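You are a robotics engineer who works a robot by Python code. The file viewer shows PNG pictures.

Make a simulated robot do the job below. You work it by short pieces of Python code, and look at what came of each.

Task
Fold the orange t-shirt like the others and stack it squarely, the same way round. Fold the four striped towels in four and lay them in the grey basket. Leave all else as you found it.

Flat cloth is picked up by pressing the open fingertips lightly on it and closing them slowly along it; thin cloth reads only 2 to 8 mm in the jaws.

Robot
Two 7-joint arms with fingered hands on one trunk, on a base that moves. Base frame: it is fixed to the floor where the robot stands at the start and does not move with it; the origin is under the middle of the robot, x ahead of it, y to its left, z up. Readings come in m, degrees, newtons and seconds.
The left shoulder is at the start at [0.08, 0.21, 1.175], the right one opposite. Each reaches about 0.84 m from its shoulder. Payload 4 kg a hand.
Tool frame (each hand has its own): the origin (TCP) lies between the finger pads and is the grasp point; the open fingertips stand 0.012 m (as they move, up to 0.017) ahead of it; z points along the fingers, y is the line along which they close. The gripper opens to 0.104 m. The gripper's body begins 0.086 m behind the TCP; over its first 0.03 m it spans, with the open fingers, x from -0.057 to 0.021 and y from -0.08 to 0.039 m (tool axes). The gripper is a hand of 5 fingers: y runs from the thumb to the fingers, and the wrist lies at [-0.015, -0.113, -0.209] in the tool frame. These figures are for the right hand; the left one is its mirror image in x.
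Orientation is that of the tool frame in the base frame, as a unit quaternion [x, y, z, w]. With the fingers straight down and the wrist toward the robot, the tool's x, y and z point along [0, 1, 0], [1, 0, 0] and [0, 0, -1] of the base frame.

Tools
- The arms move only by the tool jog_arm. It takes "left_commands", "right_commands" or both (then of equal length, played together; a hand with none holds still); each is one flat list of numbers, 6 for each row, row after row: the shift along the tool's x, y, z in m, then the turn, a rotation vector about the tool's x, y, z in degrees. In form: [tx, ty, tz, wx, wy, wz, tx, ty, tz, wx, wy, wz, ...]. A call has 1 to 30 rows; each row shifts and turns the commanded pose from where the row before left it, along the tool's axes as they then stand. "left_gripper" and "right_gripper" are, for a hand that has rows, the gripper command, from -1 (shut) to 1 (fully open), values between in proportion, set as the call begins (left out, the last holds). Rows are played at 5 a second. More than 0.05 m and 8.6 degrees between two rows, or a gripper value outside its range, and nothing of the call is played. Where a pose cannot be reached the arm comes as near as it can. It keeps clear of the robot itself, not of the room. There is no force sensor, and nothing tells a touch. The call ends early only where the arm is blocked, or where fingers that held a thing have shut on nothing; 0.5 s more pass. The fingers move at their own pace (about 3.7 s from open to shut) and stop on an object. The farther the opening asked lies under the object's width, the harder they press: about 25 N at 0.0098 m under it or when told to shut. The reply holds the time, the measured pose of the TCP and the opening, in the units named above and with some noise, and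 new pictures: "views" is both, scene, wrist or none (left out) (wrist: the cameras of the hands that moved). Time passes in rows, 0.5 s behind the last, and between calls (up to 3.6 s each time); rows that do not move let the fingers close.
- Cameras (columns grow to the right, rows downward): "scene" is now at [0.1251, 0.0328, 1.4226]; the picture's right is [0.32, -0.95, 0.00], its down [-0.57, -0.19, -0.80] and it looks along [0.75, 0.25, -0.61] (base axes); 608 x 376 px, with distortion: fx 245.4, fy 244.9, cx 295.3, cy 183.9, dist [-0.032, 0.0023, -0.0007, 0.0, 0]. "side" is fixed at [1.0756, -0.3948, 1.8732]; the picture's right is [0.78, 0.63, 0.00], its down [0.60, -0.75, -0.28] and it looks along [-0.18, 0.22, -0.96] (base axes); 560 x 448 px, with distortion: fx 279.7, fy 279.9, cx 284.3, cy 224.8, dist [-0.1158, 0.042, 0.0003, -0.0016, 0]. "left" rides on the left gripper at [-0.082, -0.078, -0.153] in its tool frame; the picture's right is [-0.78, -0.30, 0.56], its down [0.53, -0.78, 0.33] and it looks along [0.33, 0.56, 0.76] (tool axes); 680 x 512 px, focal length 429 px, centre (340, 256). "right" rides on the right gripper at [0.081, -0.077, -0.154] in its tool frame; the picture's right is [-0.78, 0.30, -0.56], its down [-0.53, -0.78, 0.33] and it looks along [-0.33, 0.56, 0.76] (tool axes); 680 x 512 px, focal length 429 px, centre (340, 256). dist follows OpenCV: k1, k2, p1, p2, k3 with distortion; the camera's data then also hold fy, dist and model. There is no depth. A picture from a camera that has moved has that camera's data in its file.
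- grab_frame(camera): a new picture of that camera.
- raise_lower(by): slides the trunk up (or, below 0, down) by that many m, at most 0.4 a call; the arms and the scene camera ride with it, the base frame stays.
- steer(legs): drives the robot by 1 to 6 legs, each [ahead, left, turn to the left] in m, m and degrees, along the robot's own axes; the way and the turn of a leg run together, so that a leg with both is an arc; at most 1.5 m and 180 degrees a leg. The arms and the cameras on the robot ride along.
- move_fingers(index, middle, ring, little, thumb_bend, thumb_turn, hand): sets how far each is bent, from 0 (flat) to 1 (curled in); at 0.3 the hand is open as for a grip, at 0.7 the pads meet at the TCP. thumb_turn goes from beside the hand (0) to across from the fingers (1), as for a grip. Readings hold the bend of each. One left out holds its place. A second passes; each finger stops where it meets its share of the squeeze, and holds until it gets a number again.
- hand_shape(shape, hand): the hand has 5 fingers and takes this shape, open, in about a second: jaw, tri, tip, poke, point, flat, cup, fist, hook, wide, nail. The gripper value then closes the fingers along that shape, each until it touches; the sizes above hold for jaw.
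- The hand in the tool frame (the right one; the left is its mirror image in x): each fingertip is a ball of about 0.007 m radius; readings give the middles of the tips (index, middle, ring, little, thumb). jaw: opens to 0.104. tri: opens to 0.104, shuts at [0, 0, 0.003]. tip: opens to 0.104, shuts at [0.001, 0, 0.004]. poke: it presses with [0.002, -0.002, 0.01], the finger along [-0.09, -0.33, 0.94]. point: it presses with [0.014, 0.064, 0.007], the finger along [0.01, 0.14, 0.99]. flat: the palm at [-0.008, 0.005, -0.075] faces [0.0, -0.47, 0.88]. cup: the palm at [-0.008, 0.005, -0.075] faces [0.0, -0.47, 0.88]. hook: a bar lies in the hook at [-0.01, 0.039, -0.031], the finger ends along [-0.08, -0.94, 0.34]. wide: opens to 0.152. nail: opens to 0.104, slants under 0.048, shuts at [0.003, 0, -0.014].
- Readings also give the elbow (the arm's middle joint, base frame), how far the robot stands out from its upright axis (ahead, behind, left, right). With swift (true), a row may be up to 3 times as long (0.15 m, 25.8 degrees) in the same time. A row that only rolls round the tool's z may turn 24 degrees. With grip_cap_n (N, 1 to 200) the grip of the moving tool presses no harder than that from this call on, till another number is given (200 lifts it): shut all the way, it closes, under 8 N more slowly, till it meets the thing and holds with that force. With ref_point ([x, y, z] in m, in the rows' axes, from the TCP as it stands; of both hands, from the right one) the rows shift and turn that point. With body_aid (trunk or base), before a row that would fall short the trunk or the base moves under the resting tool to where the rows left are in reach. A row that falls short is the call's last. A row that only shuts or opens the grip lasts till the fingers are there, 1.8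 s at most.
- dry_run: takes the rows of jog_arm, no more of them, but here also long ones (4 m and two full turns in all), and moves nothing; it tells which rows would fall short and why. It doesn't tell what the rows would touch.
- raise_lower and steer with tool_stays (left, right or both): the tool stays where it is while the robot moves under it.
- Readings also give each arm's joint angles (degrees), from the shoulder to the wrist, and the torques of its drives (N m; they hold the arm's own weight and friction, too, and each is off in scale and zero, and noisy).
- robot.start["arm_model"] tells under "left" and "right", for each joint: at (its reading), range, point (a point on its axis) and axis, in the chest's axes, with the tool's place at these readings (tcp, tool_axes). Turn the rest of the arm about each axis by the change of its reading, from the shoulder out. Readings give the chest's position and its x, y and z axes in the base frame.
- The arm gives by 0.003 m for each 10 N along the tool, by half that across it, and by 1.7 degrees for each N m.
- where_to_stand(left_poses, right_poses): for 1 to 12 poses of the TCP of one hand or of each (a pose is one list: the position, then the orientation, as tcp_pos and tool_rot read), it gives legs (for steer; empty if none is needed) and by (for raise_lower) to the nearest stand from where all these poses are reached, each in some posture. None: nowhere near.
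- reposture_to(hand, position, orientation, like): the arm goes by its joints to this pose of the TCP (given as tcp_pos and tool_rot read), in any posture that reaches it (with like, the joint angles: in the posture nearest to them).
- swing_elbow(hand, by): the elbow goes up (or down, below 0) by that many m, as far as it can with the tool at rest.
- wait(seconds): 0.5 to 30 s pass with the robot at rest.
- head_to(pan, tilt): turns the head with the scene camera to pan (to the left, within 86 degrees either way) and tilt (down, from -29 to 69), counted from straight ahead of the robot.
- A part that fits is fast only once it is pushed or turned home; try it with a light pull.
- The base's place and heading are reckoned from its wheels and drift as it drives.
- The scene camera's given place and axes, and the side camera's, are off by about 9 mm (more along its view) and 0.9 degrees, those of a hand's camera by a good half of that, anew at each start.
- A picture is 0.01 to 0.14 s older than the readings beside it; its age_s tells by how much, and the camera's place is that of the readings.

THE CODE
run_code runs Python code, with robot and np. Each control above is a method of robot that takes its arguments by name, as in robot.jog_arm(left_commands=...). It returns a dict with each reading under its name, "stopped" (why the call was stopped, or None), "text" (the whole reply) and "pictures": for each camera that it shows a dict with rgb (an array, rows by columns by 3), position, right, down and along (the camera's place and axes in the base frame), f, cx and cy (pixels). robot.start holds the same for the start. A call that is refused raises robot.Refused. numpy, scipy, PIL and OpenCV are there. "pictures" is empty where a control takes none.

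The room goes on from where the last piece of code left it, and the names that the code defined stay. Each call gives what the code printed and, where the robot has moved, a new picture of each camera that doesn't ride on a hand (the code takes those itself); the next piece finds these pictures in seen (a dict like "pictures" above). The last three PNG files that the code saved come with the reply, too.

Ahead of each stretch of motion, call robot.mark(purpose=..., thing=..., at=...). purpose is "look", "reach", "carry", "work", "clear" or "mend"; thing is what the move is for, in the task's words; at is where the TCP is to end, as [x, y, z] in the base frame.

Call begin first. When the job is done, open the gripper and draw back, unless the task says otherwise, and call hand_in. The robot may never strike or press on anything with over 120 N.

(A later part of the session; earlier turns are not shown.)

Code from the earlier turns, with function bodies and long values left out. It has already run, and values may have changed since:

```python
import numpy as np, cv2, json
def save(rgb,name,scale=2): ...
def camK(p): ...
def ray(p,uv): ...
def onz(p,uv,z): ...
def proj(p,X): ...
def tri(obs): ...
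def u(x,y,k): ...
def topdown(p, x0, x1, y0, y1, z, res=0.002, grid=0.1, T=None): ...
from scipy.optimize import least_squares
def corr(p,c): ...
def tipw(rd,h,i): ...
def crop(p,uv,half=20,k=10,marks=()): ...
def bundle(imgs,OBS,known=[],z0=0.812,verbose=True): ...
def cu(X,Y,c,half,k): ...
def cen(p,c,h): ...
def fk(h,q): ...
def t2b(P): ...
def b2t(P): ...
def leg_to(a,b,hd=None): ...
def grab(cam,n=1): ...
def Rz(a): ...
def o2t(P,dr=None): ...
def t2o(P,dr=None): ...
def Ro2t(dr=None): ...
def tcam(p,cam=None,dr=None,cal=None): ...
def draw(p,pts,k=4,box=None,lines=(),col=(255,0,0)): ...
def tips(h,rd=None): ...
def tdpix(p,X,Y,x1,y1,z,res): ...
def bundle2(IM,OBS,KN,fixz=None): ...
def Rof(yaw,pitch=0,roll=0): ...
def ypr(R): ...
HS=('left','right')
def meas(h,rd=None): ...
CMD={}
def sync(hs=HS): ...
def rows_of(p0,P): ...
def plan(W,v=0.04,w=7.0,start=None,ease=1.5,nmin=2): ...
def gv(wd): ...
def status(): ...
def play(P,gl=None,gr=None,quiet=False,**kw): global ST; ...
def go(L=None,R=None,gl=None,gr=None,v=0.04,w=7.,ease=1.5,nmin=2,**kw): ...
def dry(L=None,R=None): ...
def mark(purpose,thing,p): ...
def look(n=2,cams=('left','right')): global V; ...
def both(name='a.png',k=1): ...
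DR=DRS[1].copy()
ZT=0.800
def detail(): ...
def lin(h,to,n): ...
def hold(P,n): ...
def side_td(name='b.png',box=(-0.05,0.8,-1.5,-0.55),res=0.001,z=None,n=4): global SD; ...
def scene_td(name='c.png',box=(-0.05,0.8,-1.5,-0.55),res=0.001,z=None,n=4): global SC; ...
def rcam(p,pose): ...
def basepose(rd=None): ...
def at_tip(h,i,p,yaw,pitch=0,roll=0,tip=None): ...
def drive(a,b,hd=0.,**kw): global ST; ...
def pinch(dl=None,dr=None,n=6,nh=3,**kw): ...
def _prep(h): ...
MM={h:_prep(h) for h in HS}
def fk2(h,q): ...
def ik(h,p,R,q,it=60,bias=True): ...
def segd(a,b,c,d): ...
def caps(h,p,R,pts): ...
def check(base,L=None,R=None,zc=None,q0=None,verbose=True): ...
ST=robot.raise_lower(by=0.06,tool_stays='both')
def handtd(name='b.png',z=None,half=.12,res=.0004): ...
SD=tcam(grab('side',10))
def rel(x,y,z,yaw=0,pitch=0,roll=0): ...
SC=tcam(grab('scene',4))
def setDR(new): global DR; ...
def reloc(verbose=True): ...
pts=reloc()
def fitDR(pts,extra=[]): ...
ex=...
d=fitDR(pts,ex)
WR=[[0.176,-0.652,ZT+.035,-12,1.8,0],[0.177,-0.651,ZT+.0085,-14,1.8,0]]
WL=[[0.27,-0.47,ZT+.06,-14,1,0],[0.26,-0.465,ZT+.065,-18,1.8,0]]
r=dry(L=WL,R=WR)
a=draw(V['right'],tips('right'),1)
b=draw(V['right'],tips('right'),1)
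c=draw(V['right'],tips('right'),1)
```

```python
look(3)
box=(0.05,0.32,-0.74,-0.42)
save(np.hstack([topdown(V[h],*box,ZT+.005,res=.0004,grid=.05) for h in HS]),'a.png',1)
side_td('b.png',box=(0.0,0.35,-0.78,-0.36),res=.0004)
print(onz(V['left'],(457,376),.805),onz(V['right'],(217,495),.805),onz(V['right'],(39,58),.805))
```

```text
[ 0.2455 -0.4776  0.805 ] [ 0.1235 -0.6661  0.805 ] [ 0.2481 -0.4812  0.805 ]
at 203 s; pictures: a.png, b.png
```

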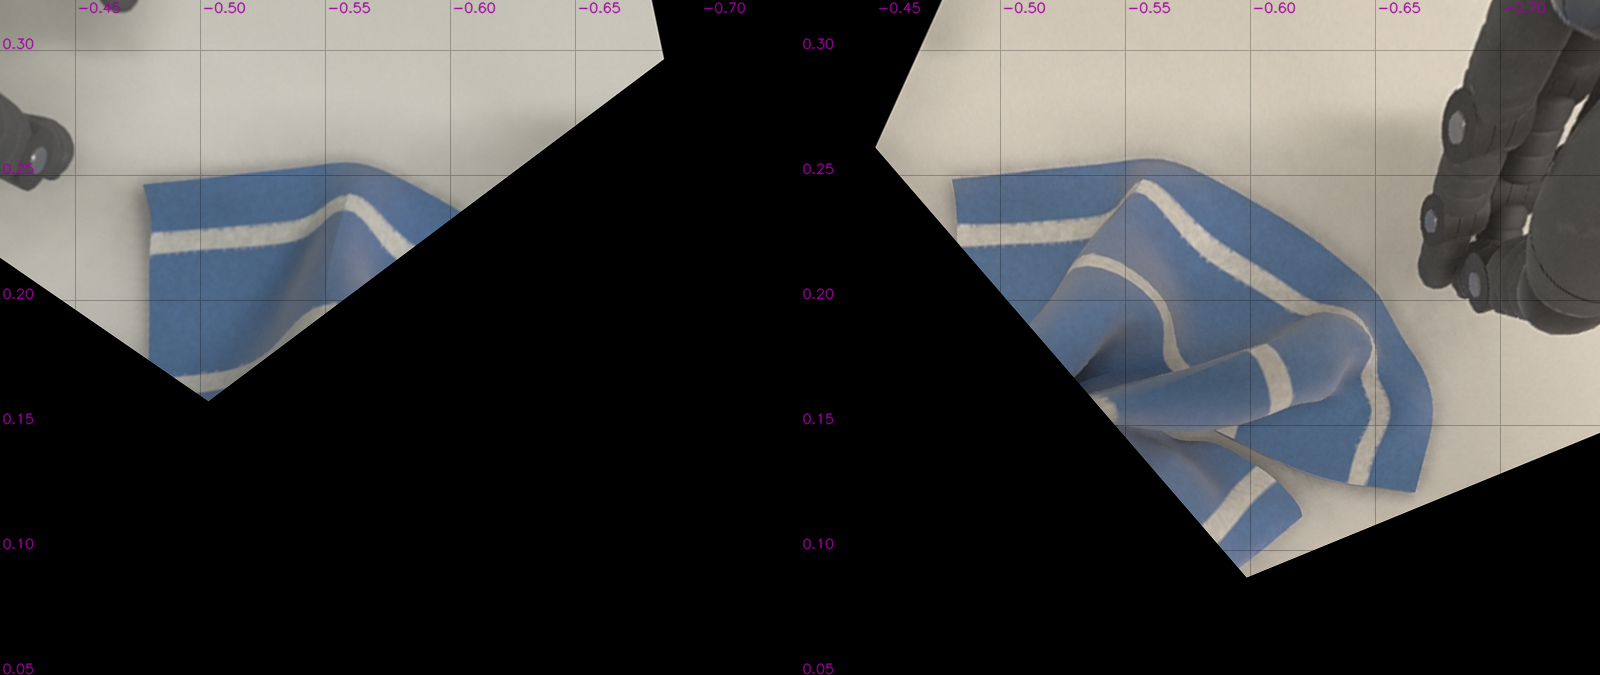

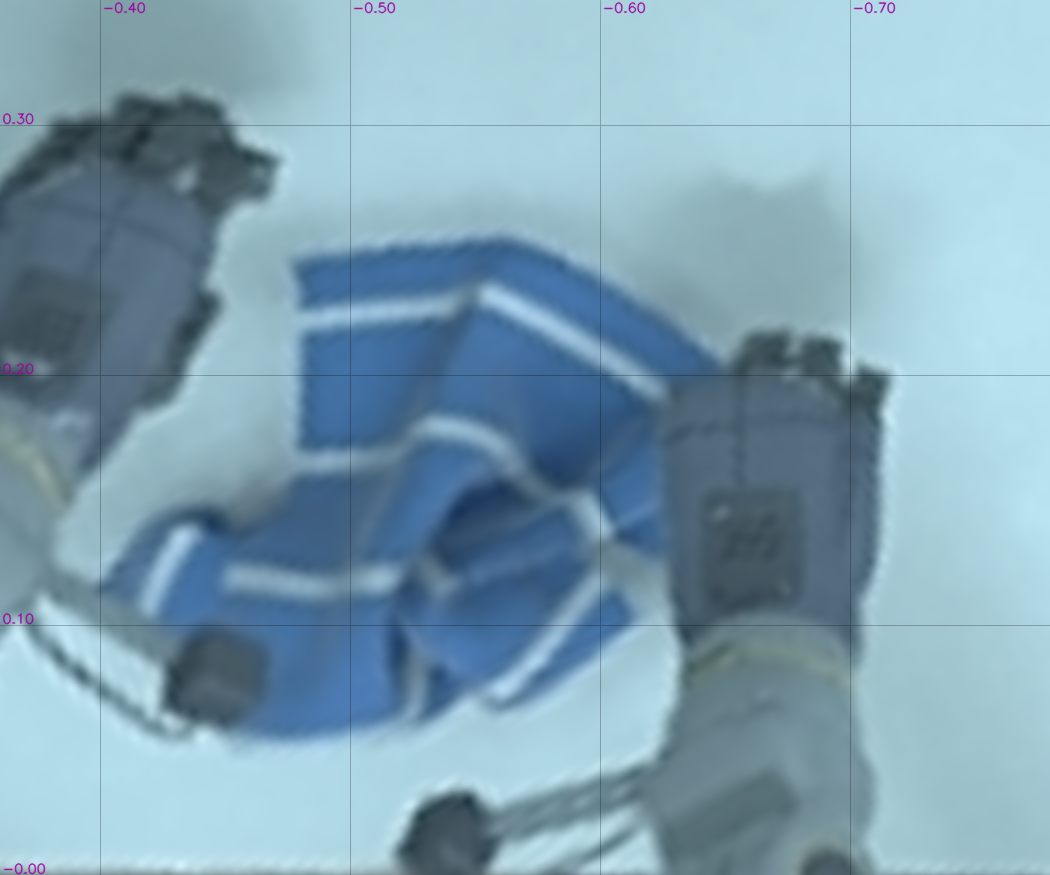

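```python
mark("reach","blue striped towel",[0.205,-0.505,ZT+.012])
WL=[[0.21,-0.50,ZT+.055,-4,1.6,0],[0.205,-0.505,ZT+.035,0,1.6,0],[0.205,-0.505,ZT+.0115,0,1.6,0]]
WR=[[0.19,-0.72,ZT+.07,20,0,0],[0.19,-0.735,ZT+.08,25,0,0],[0.19,-0.74,ZT+.085,27,0,0]]
go(L=WL,R=WR,gl=.052,gr=.045,v=[.018,.012,.008])
detail();look(); a=draw(V['left'],tips('left'),1)
pinch(0.,None,n=8)
detail();look(); b=draw(V['left'],tips('left'),1)
go(L=[[0.205,-0.505,ZT+.05,0,1.6,0]],v=.012)
look(); 
save(np.hstack([a,b]),'a.png',1); both('b.png')
```

```text
L [ 0.2055 -0.5067  0.8143] [0.1 1.5 0.2] err [ 0.5 -1.7  2.8] w 0.052 q [53.1, 67.3, -115.5, 92.8, 24.3, -48.1, 71.4] elb z 1.127
R [ 0.1911 -0.7409  0.8851] [26.7  0.1 -0.2] err [ 1.1 -0.9  0.1] w 0.044 q [-24.3, 20.2, 5.9, 95.8, 2.7, -79.0, -7.6] elb z 0.946
t 206.3 chest [-0.3103 -0.7157  1.2344] stopped None
left [0.0111 0.0111 0.0148 0.0273 0.0103] [0.5, 0.5, 0.5, 0.5, 0.5, 1.0] [0.01, 8.95, 2.41, 1.8, -0.32, 0.29, -0.02]
right [0.0812 0.0814 0.0843 0.0969 0.0815] [0.53, 0.53, 0.53, 0.52, 0.53, 1.0] [0.11, 9.99, -0.01, 5.74, 0.08, 0.82, -0.02]
L [ 0.2061 -0.5074  0.8151] [0.  1.7 0.2] err [ 1.1 -2.4  3.6] w 0.0 q [53.2, 67.3, -115.5, 92.9, 24.0, -48.0, 71.5] elb z 1.127
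R [ 0.1908 -0.7406  0.8849] [26.7  0.1 -0.2] err [ 0.8 -0.6 -0.1] w 0.044 q [-24.4, 20.1, 5.9, 95.9, 2.6, -79.0, -7.5] elb z 0.946
t 210.7 chest [-0.3102 -0.7159  1.2344] stopped None
left [0.0117 0.0096 0.014  0.0279 0.011 ] [0.69, 0.7, 0.71, 0.72, 0.67, 1.0] [0.27, 8.93, 1.97, 1.61, -0.07, -0.08, -0.08]
right [0.081  0.0812 0.0841 0.0967 0.0813] [0.53, 0.53, 0.53, 0.52, 0.53, 1.0] [0.03, 9.71, -0.29, 5.76, 0.09, 0.84, 0.01]
L [ 0.2058 -0.5067  0.85  ] [0.1 1.6 0.3] err [ 0.8 -1.7 -0. ] w 0.0 q [53.6, 71.9, -113.2, 97.5, 28.9, -51.1, 70.4] elb z 1.149
R [ 0.1911 -0.7403  0.8848] [26.7  0.1 -0.2] err [ 1.1 -0.3 -0.2] w 0.044 q [-24.4, 20.0, 5.9, 95.9, 2.6, -78.8, -7.5] elb z 0.947
t 212.3 chest [-0.3093 -0.7155  1.2352] stopped None
at 212 s; pictures: scene, side, a.png, b.png
```

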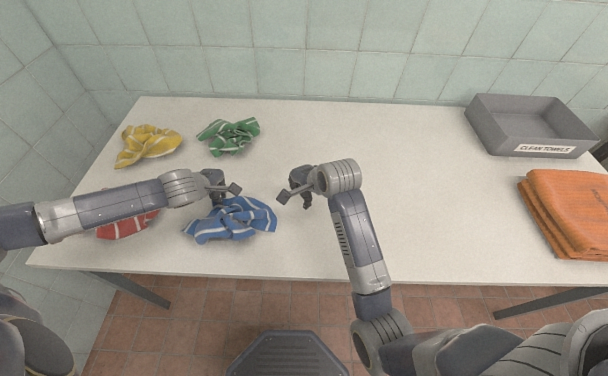

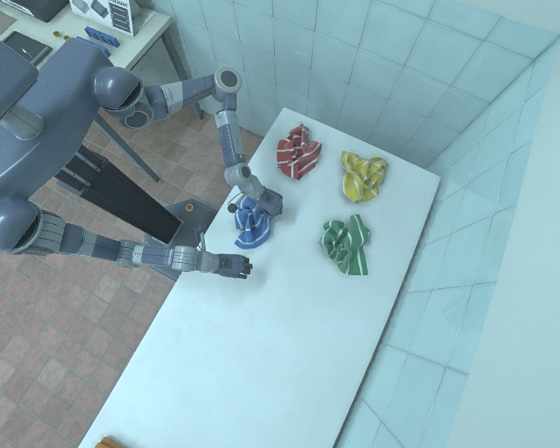

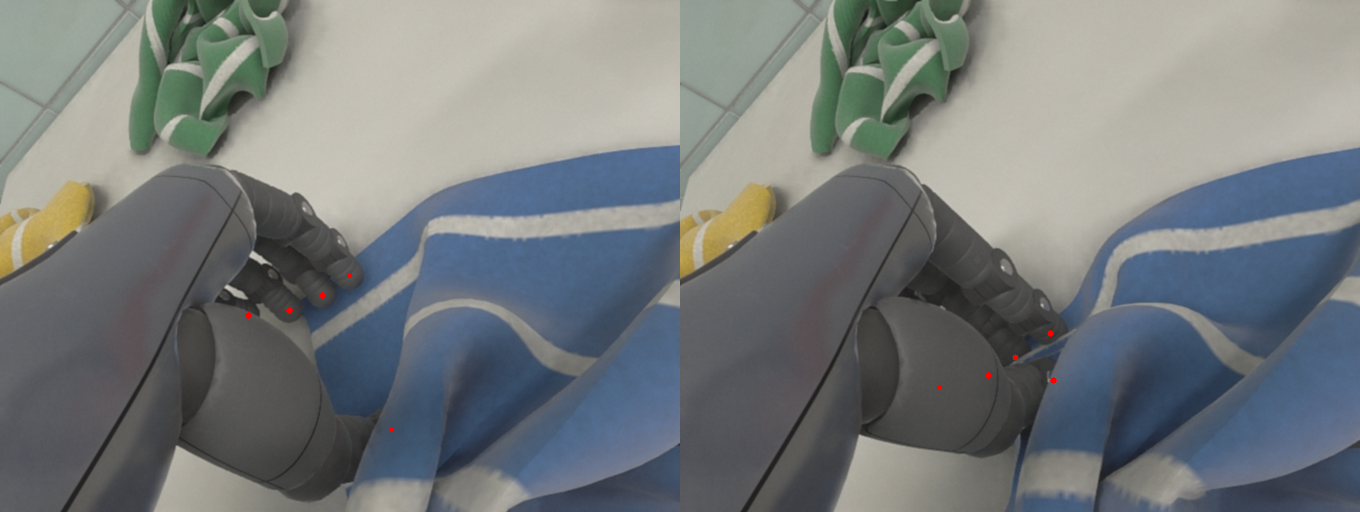

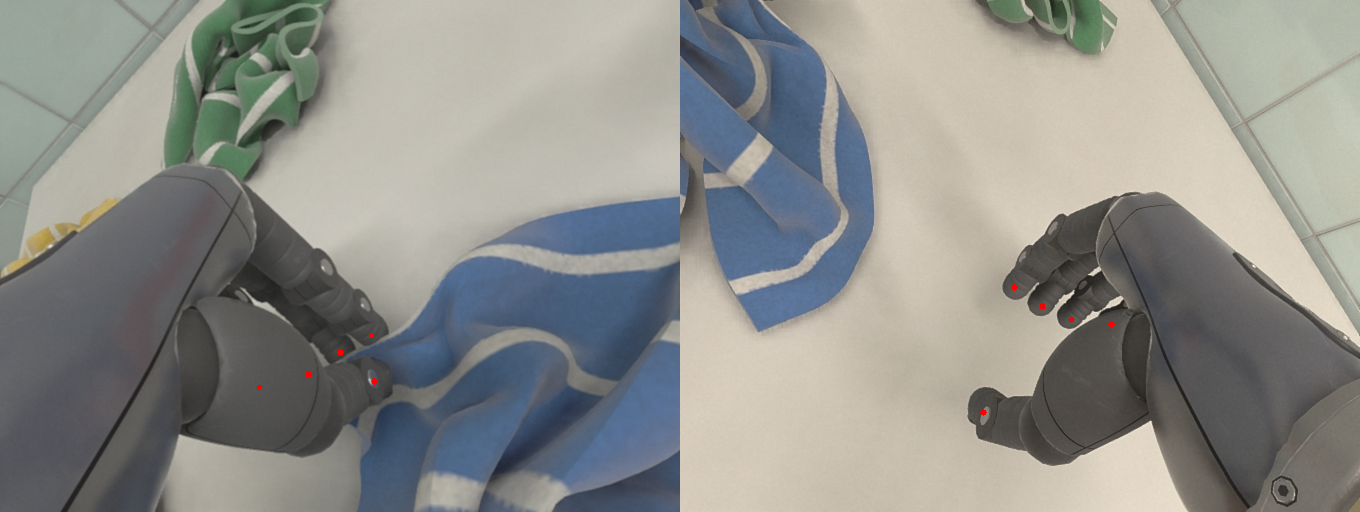

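```python
mark("work","blue striped towel",[0.25,-0.60,ZT+.37])
WL=[[0.22,-0.54,ZT+.2,0,12,0],[0.25,-0.60,ZT+.37,0,30,0]]
WR=[[0.20,-0.77,ZT+.12,18,0,30],[0.22,-0.76,ZT+.15,8,0,60]]
r=dry(L=WL,R=WR)
assert 'every row is in reach' in r['text']
go(L=WL,R=WR,v=.03)
def views(c,half=.2,name='b.png',n=4,sz=660,pts=()):
    global SC,SD
    SC=tcam(grab('scene',n)); SD=tcam(grab('side',n)); out=[]
    for p in (SC,SD):
        uv=proj(p,np.array(c,float)); hp=int(half*p['f']/np.linalg.norm(np.array(c)-p['position'])); k=sz/(2*hp)
        box=(int(uv[0])-hp,int(uv[1])-hp,int(uv[0])+hp,int(uv[1])+hp); p['box']=box; p['k']=k
        out.append(draw(p,pts,k,box)[:sz-1,:sz-1])
    save(np.hstack(out),name,1); SC['x0']=0; SD['x0']=sz-1
def vp(p,X,Y): return (p,(p['box'][0]+(X-p['x0']+.5)/p['k']-.5,p['box'][1]+(Y+.5)/p['k']-.5))
both(); views([0.25,-0.6,ZT+.2])
```

```text
every row is in reach
left fingertips at the last pose, as now bent (base frame): [[0.893, -0.246, 1.168], [0.892, -0.228, 1.166], [0.883, -0.214, 1.169], [0.874, -0.2, 1.181], [0.878, -0.243, 1.159]]
right fingertips at the last pose, as now bent (base frame): [[0.915, -0.387, 0.953], [0.917, -0.395, 0.938], [0.922, -0.405, 0.925], [0.93, -0.422, 0.919], [0.86, -0.41, 0.948]]
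L [ 0.2508 -0.6027  1.1691] [-0.1 29.7  0.3] err [ 0.8 -2.7 -0.9] w 0.0 q [40.1, 98.9, -81.8, 112.9, 36.3, -76.3, 79.2] elb z 1.278
R [ 0.2216 -0.7608  0.9496] [ 8.   0.1 60. ] err [ 1.6 -0.8 -0.4] w 0.044 q [-15.8, 21.3, 30.0, 85.8, 51.5, -79.2, 1.5] elb z 0.949
t 215.8 chest [-0.3091 -0.7162  1.2349] stopped None
at 219 s; pictures: scene, side, a.png, b.png
```

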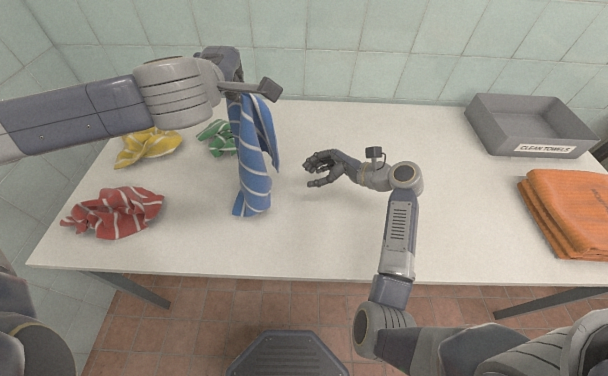

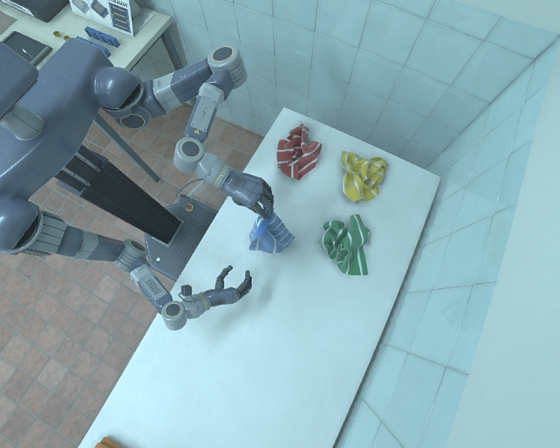

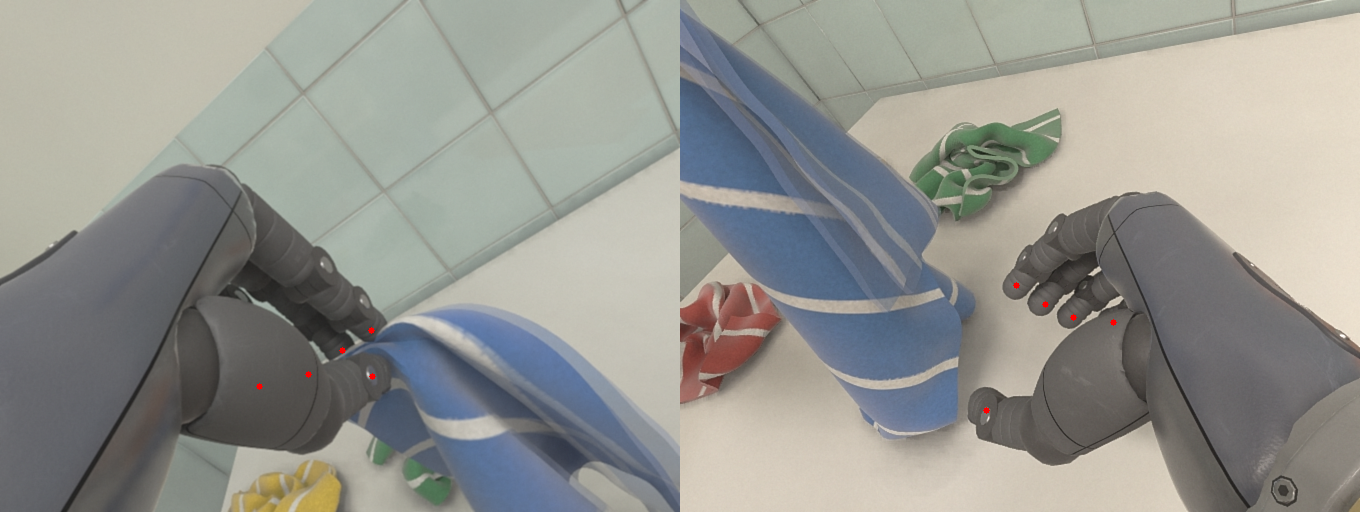

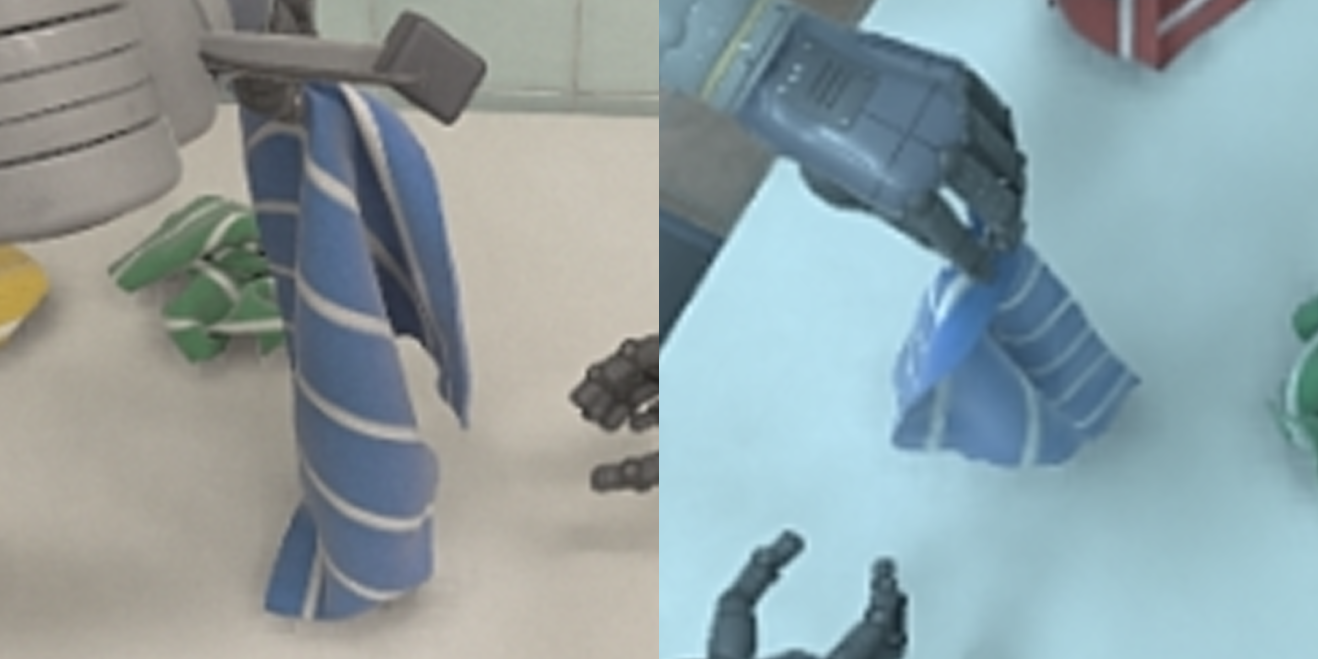

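```python
look(1); views([0.25,-0.6,ZT+.2],n=1)
save(V['right']['rgb'],'a.png',2)
```

```text
at 219 s; pictures: b.png, a.png
```

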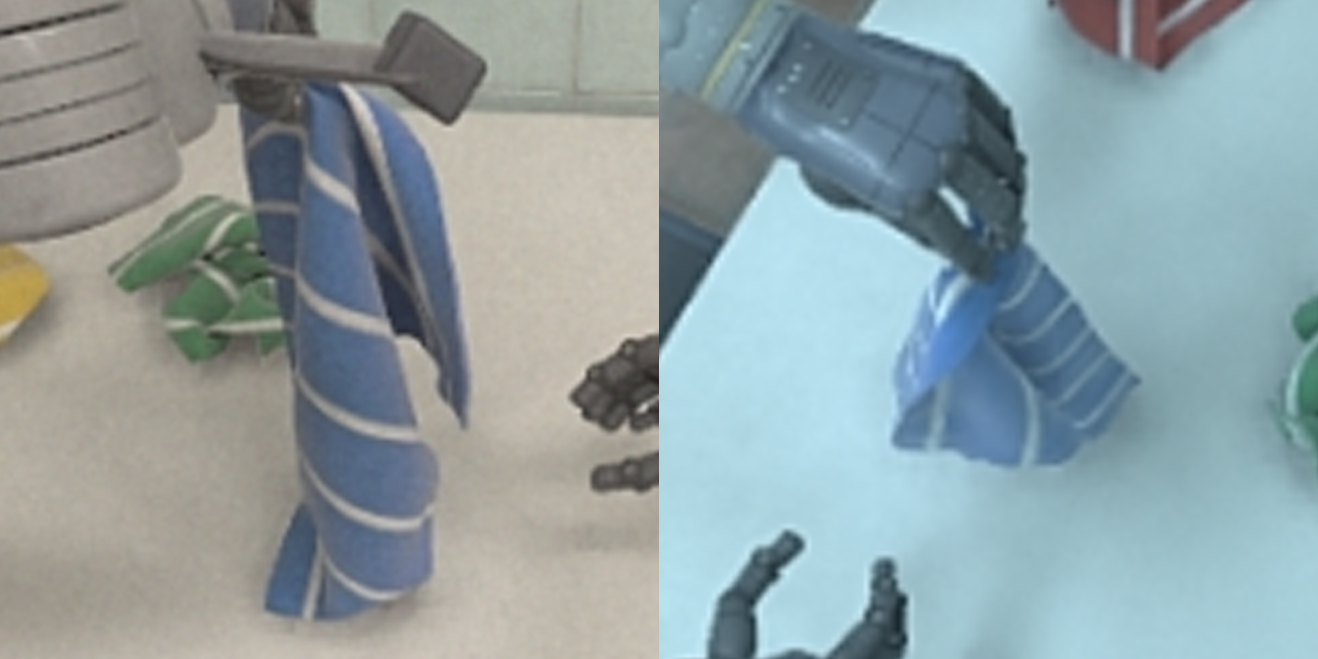

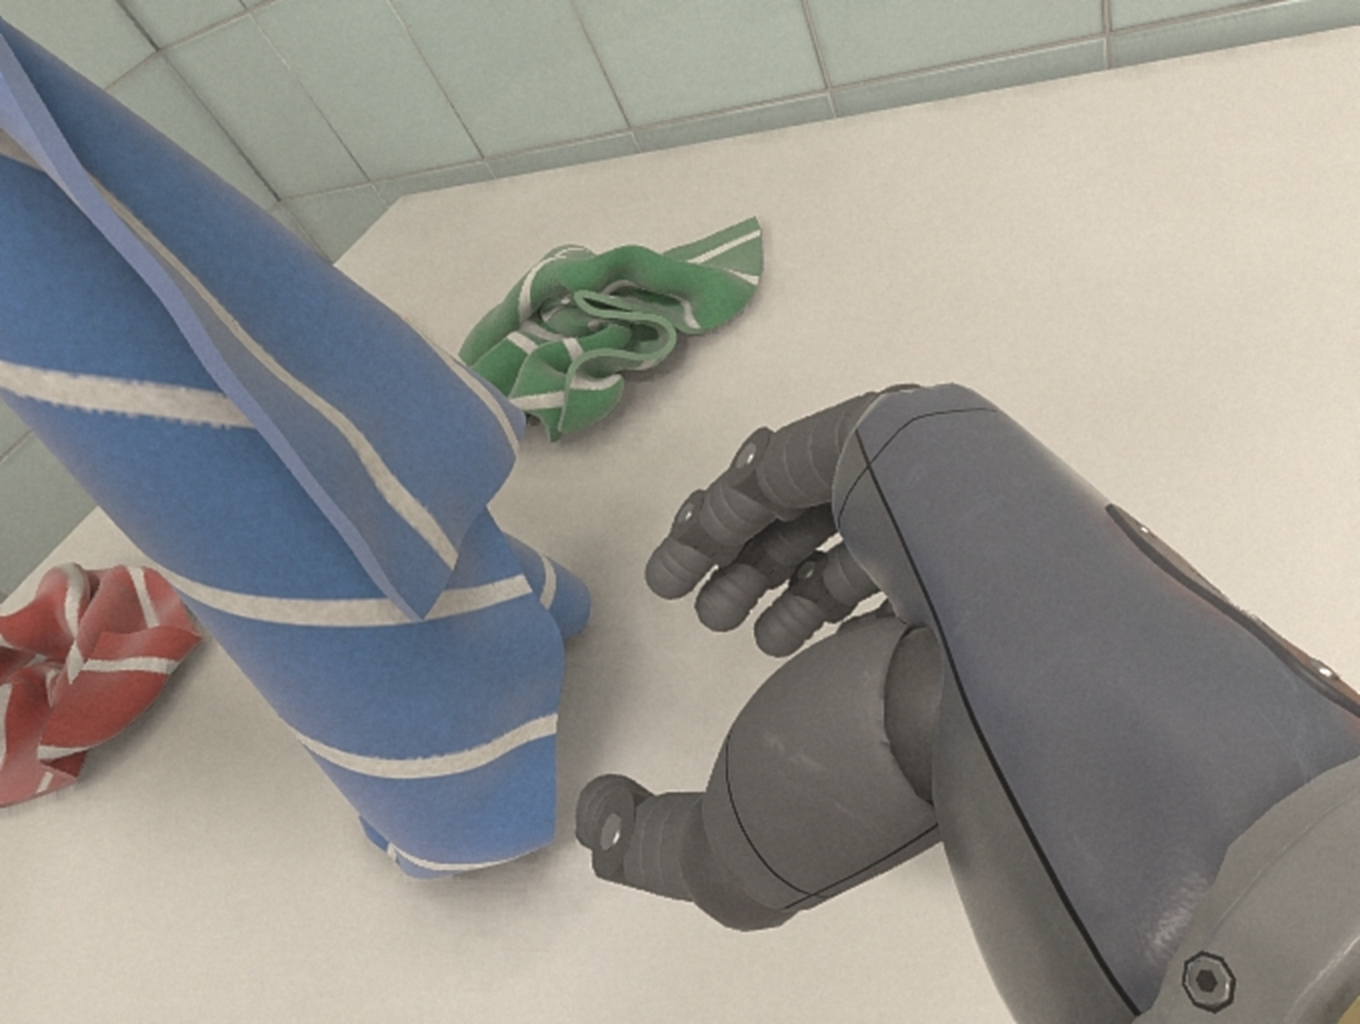

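```python
def hv(h,X,Y,k=2): return (V[h],u(X,Y,k))
B,e=tri([hv('right',424,620),vp(SC,466,429)]); print(B,e)
B1,e=tri([hv('right',453,567),vp(SC,444,398)]); print(B1,e)
B2,e=tri([hv('right',517,455),vp(SC,420,340)]); print(B2,e)
def curve_tri(p1,uv1,p2,poly):
    # point seen in p1 at uv1 that lies on the polyline poly (pixels) in p2
    Q=np.vstack([np.linspace(a,b,30) for a,b in zip(poly[:-1],poly[1:])]); best=min((tri([(p1,uv1),(p2,q)]) for q in Q),key=lambda t:sum(t[1])); return best
edge=[np.array(vp(SC,x,y)[1]) for x,y in [(466,429),(466,380),(460,320),(452,260),(440,190),(420,140)]]
for X,Y in [(340,525),(230,385),(110,215)]: print(curve_tri(V['right'],u(X,Y,2),SC,edge))
views([0.25,-0.6,ZT+.2],n=2,pts=[B,B1,B2]); print(V['right']['position'])
```

```text
[ 0.2222 -0.6782  0.951 ] [0.0004, 0.0004]
[ 0.2476 -0.6632  0.9446] [0.0034, 0.0034]
[ 0.305  -0.6419  0.9342] [0.0053, 0.0053]
(array([ 0.2251, -0.6797,  0.9902]), [0.0, 0.0])
(array([ 0.2315, -0.6778,  1.031 ]), [0.0003, 0.0003])
(array([ 0.2407, -0.6743,  1.0689]), [0.0001, 0.0001])
[ 0.1605 -0.8688  1.0995]
at 219 s; pictures: b.png
```

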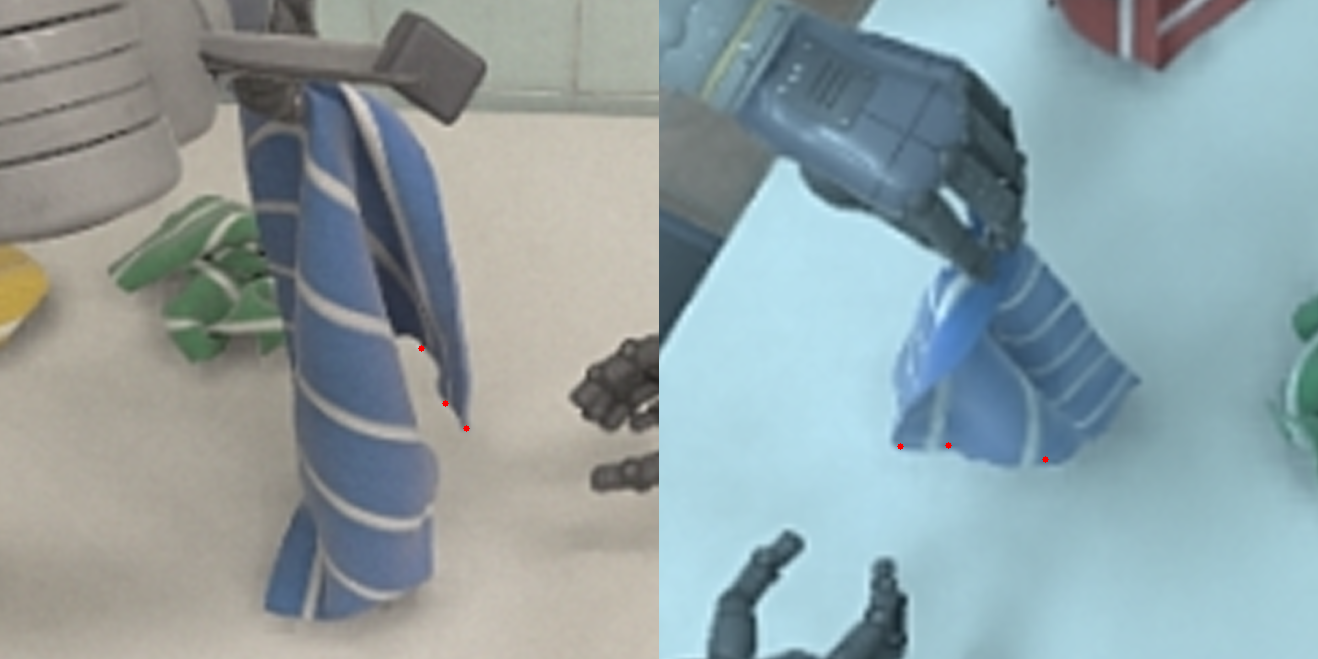

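```python
mark("reach","blue striped towel",[0.24,-0.669,0.971])
WR=[[0.195,-0.735,0.968,-30,0,80],[0.205,-0.704,0.971,-46,0,86],[0.24,-0.669,0.971,-48,0,86]]
r=dry(R=WR)
assert 'every row is in reach' in r['text']
go(R=WR,gr=.04,v=[.025,.015,.012])
look(1); views([0.25,-0.64,ZT+.2],n=1,pts=list(tips('right')))
save(draw(V['right'],tips('right'),1.5),'a.png',1)
```

```text
every row is in reach
right fingertips at the last pose, as now bent (base frame): [[0.917, -0.323, 0.977], [0.916, -0.324, 0.96], [0.915, -0.328, 0.943], [0.908, -0.341, 0.929], [0.869, -0.289, 0.971]]
L [ 0.2505 -0.6016  1.169 ] [-0.1 29.8  0.2] err [ 0.5 -1.6 -1. ] w 0.0 q [40.2, 98.8, -81.8, 112.9, 36.3, -76.2, 79.2] elb z 1.278
R [ 0.2405 -0.6701  0.9706] [-47.7  -0.2  85.9] err [ 0.5 -1.1 -0.4] w 0.0405 q [78.0, -16.4, -102.4, 87.6, -93.7, -20.4, 165.9] elb z 0.946
t 223.2 chest [-0.3096 -0.7156  1.2349] stopped None
at 224 s; pictures: scene, side, b.png, a.png
```

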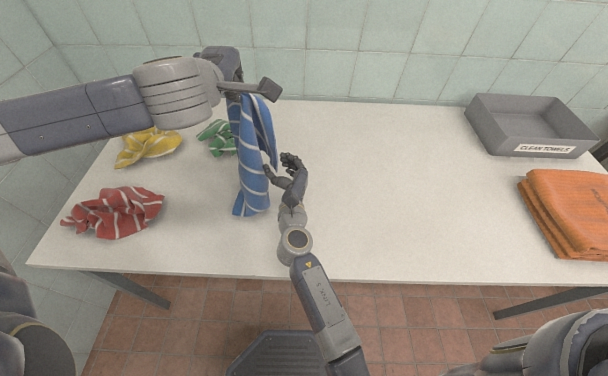

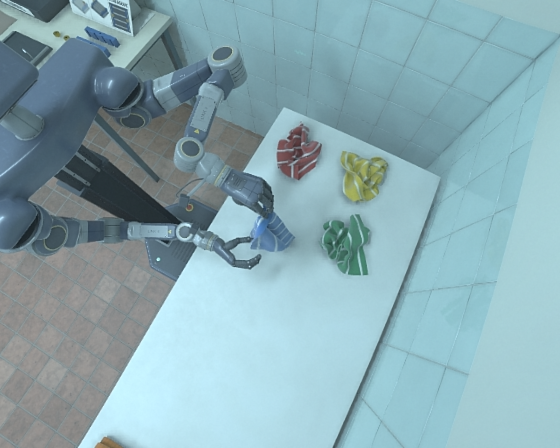

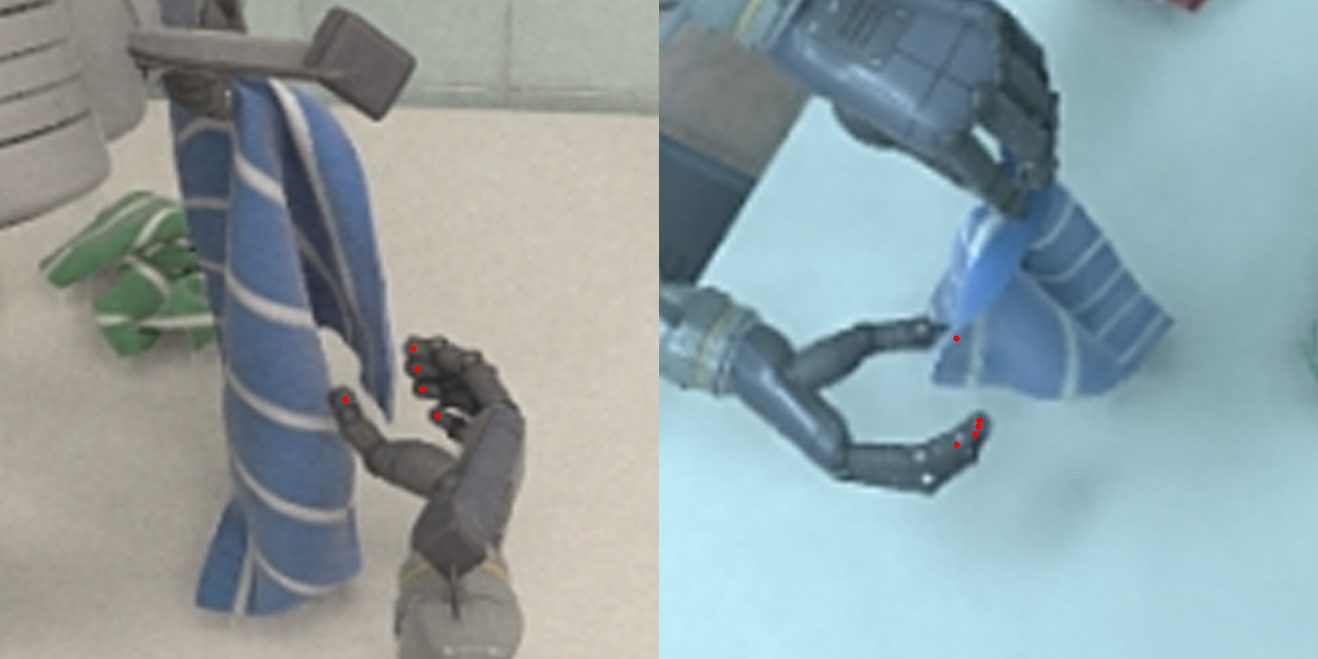

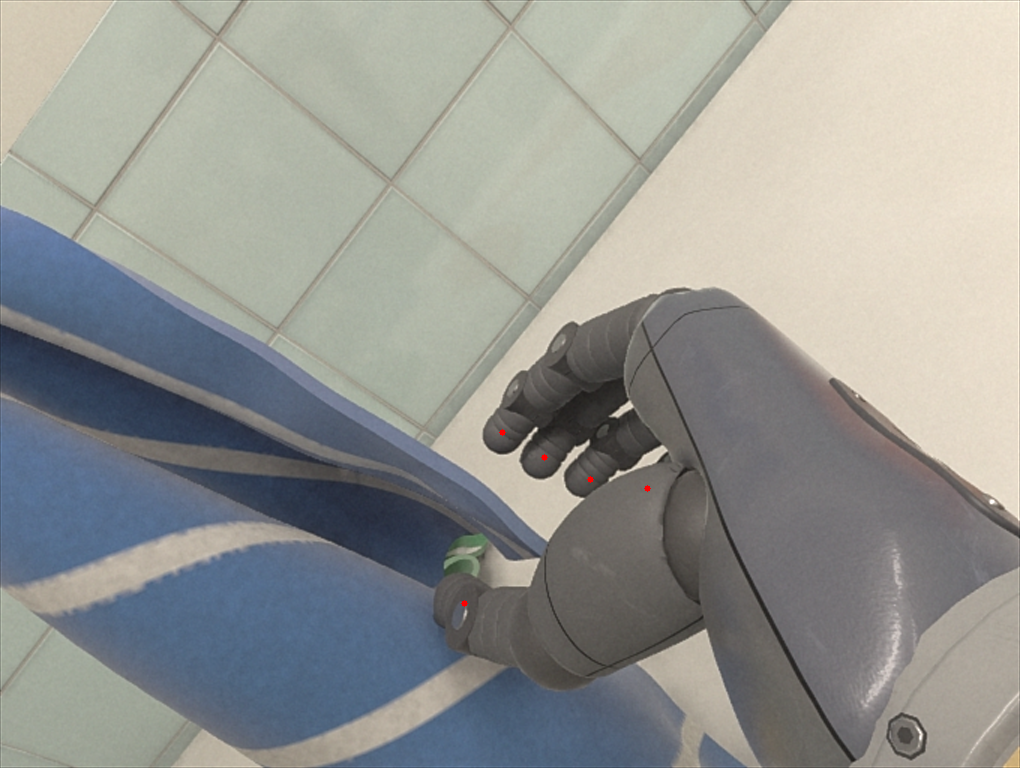

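```python
play({'right':hold(CMD['right'][None],7)},gr=0)
look(1); save(draw(V['right'],tips('right'),1.5),'c.png',1)
WL=[[0.28,-0.62,ZT+.375,0,30,0],[0.34,-0.66,ZT+.385,0,30,-3],[0.39,-0.685,ZT+.39,0,30,-5]]
WR=[[0.27,-0.74,ZT+.22,-25,5,72],[0.33,-0.85,ZT+.33,-5,20,40],[0.39,-0.905,ZT+.44,0,30,10]]
r=dry(L=WL,R=WR)
```

```text
L [ 0.2504 -0.6016  1.1691] [-0.1 29.8  0.2] err [ 0.4 -1.6 -0.9] w 0.0 q [40.2, 98.8, -81.8, 112.9, 36.3, -76.2, 79.2] elb z 1.278
R [ 0.2408 -0.6702  0.9709] [-48.2  -0.2  86. ] err [ 0.8 -1.2 -0.1] w 0.0 q [78.2, -16.8, -102.6, 87.5, -94.2, -21.0, 166.0] elb z 0.946
t 227.3 chest [-0.3096 -0.7156  1.2349] stopped None
right hand would fall short: row 1, 2, 3 (row 1: joint 1 at its end (1 is at the shoulder); short by 0.007 m and 2.0 degrees; another posture of the arm reaches the last pose; with body_aid the robot looks for a place from which the rows are in reach)
left fingertips at the last pose, as now bent (base frame): [[1.049, -0.303, 1.188], [1.048, -0.285, 1.185], [1.038, -0.27, 1.186], [1.03, -0.255, 1.197], [1.032, -0.3, 1.18]]
right fingertips at the last pose, as now bent (base frame): [[1.088, -0.505, 1.238], [1.092, -0.519, 1.237], [1.092, -0.539, 1.235], [1.092, -0.555, 1.245], [1.078, -0.512, 1.233]]
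at 227 s; pictures: scene, side, c.png
```

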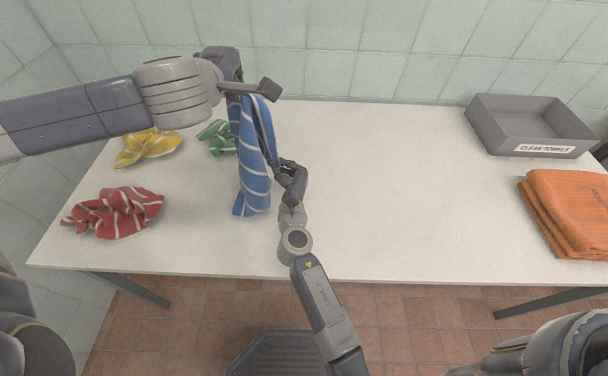

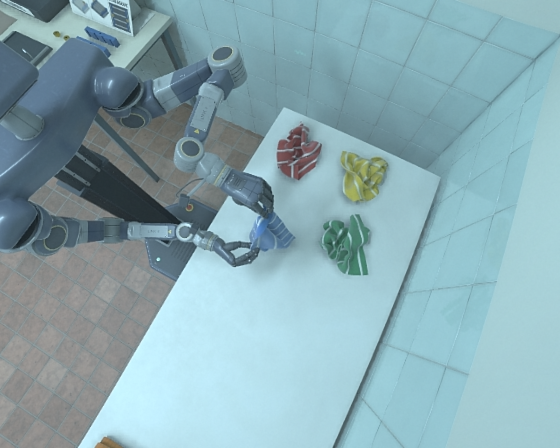

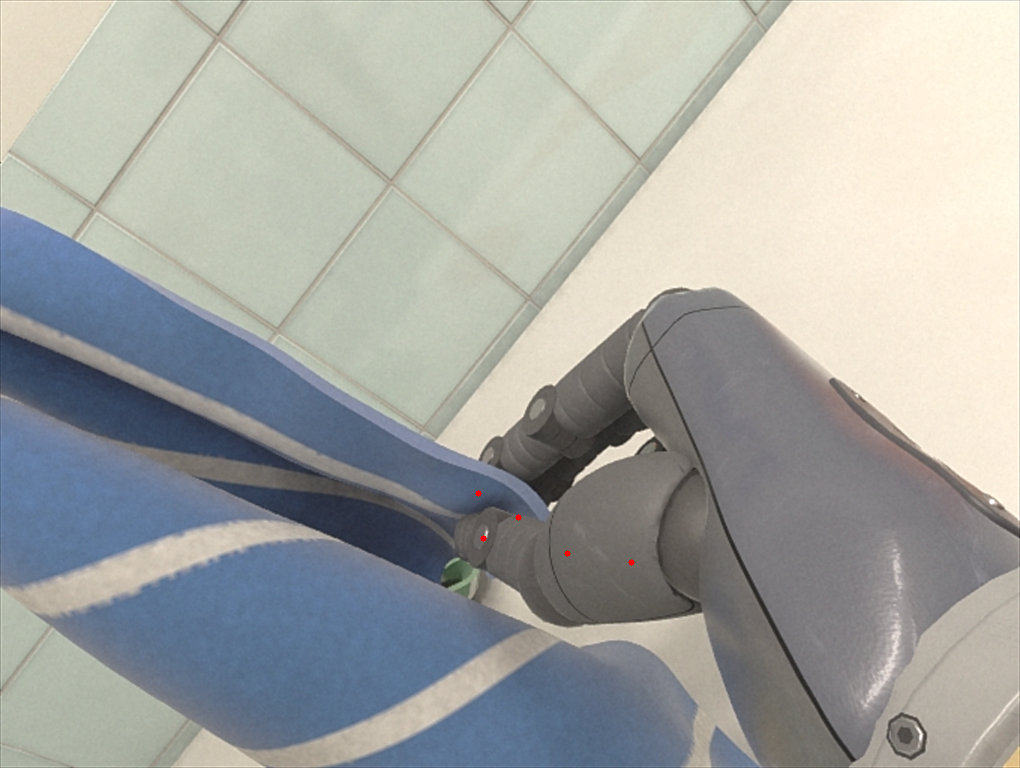

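```python
def selfmotion(h,q=None,steps=60,ds=0.08):
    q0=np.radians(ST[h+'_joint angles']) if q is None else q; p0,R0_,_,_=fk2(h,q0); out=[]
    for sg in (1,-1):
        q=q0.copy(); prev=None; tr=[]
        for i in range(steps):
            pp,RR,pts,axs=fk2(h,q); J=np.vstack([np.cross(axs,pp-pts).T,0.3*axs.T]); n=np.linalg.svd(J)[2][-1]
            n=n*(np.sign(n@prev) if prev is not None else sg); prev=n
            q2=q+ds*n
            if (q2<MM[h]['lim'][:,0]).any() or (q2>MM[h]['lim'][:,1]).any(): break
            q,e,pts=ik(h,p0,R0_,q2,it=3,bias=False); tr.append((np.degrees(q).round(0),pts[3].round(2)))
        out.append(tr)
    return out
for tr in selfmotion('right'):
    print('--'); 
    for t in tr[::5]: print(*t)
for WR in ([[0.21,-0.71,0.97,-40,0,85],[0.20,-0.74,0.965,-28,0,78],[0.22,-0.77,0.95,8,0,60],[0.3,-0.85,ZT+.25,5,15,35],[0.39,-0.905,ZT+.44,0,30,10]],
           [[0.26,-0.72,0.97,-20,0,70],[0.30,-0.78,0.97,5,0,50],[0.34,-0.85,ZT+.25,5,15,35],[0.39,-0.905,ZT+.44,0,30,10]],
           [[0.30,-0.70,0.97,-20,0,60],[0.34,-0.76,0.97,0,0,30],[0.37,-0.85,ZT+.25,0,15,20],[0.39,-0.905,ZT+.44,0,30,10]]):
    r=robot.dry_run(right_commands=[float(t) for t in rows_of(CMD['right'],np.array(WR,float)).ravel()]); print(r['text'].split('\n')[0], [k for k in r])
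```

```text
--
[  80.  -15. -106.   87.  -92.  -23.  166.] [ 0.05 -0.14 -0.29]
[  91.  -10. -123.   87.  -86.  -29.  166.] [ 0.06 -0.17 -0.3 ]
[ 105.   -7. -140.   87.  -83.  -32.  166.] [ 0.07 -0.19 -0.3 ]
--
[  77.  -19. -100.   88.  -96.  -19.  166.] [ 0.04 -0.13 -0.29]
every row is in reach ['stopped', 'text', 'every row is in reach', 'right fingertips at the last pose, as now bent (base frame)', 'pictures']
right hand would fall short: row 1, 2, 3, 4 (row 1: joint 1 at its end (1 is at the shoulder); short by 0.004 m and 2.0 degrees; another posture of the arm reaches the last pose; with body_aid the robot looks for a place from which the rows are in reach) ['stopped', 'text', 'right hand would fall short', 'right fingertips at the last pose, as now bent (base frame)', 'pictures']
right hand would fall short: row 1, 2, 3, 4 (row 1: joint 1 at its end (1 is at the shoulder); short by 0.018 m and 10.0 degrees; another posture of the arm reaches the last pose; with body_aid the robot looks for a place from which the rows are in reach) ['stopped', 'text', 'right hand would fall short', 'right fingertips at the last pose, as now bent (base frame)', 'pictures']
at 227 s; pictures: scene, side
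```

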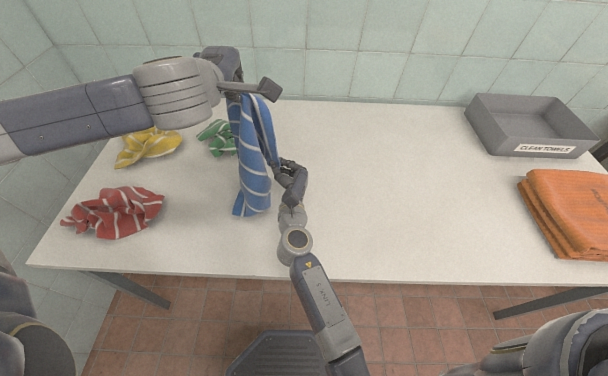

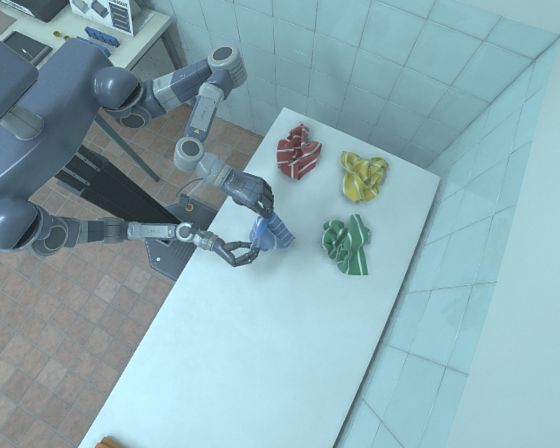

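```python
def dryP(P):
    a={h+'_commands':[float(t) for t in rows_of(CMD[h],P[h][::max(1,int(np.ceil(len(P[h])/29)))] if len(P[h])>30 else P[h]).ravel()] for h in P}
    r=robot.dry_run(**a); t=[l for l in r['text'].split('\n') if 'fingertips' not in l]; ok='every row is in reach' in r['text']
    if not ok: print(t)
    return ok
def sgo(L=None,R=None,gl=None,gr=None,v=0.04,w=7.,ease=1.5,**kw):
    P=plan({h:x for h,x in zip(HS,(L,R)) if x is not None},v,w,ease=ease)
    assert dryP(P),'not in reach'
    play(P,gl,gr,**kw)
mark("work","blue striped towel",[0.39,-0.905,ZT+.44])
WR=[[0.21,-0.71,0.97,-40,0,85],[0.20,-0.74,0.965,-28,0,78],[0.22,-0.77,0.955,8,0,60],[0.3,-0.85,ZT+.26,10,15,35],[0.38,-0.905,ZT+.44,10,30,10]]
WL=[[0.235,-0.615,1.155,0,30,0],[0.23,-0.625,1.13,-2,30,0],[0.245,-0.635,1.11,-4,30,0],[0.31,-0.66,1.125,-7,30,-3],[0.38,-0.685,ZT+.39,-10,30,-5]]
sgo(L=WL,R=WR,v=.03,w=7)
robot.wait(seconds=1.0)
both(); views([0.38,-0.8,ZT+.25],half=.28,n=1)
```

```text
L [ 0.3808 -0.6877  1.1892] [-10.1  30.1  -4.9] err [ 0.8 -2.7 -0.8] w 0.0 q [23.7, 99.2, -85.1, 78.2, 45.6, -49.1, 62.9] elb z 1.281
R [ 0.3809 -0.9066  1.2396] [ 9.9 30.2 10.2] err [ 0.9 -1.6 -0.4] w 0.0 q [0.4, 68.5, 14.4, 78.2, 16.1, -84.1, -14.3] elb z 1.107
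t 234.0 chest [-0.3078 -0.7167  1.2351] stopped None
at 237 s; pictures: scene, side, a.png, b.png
```

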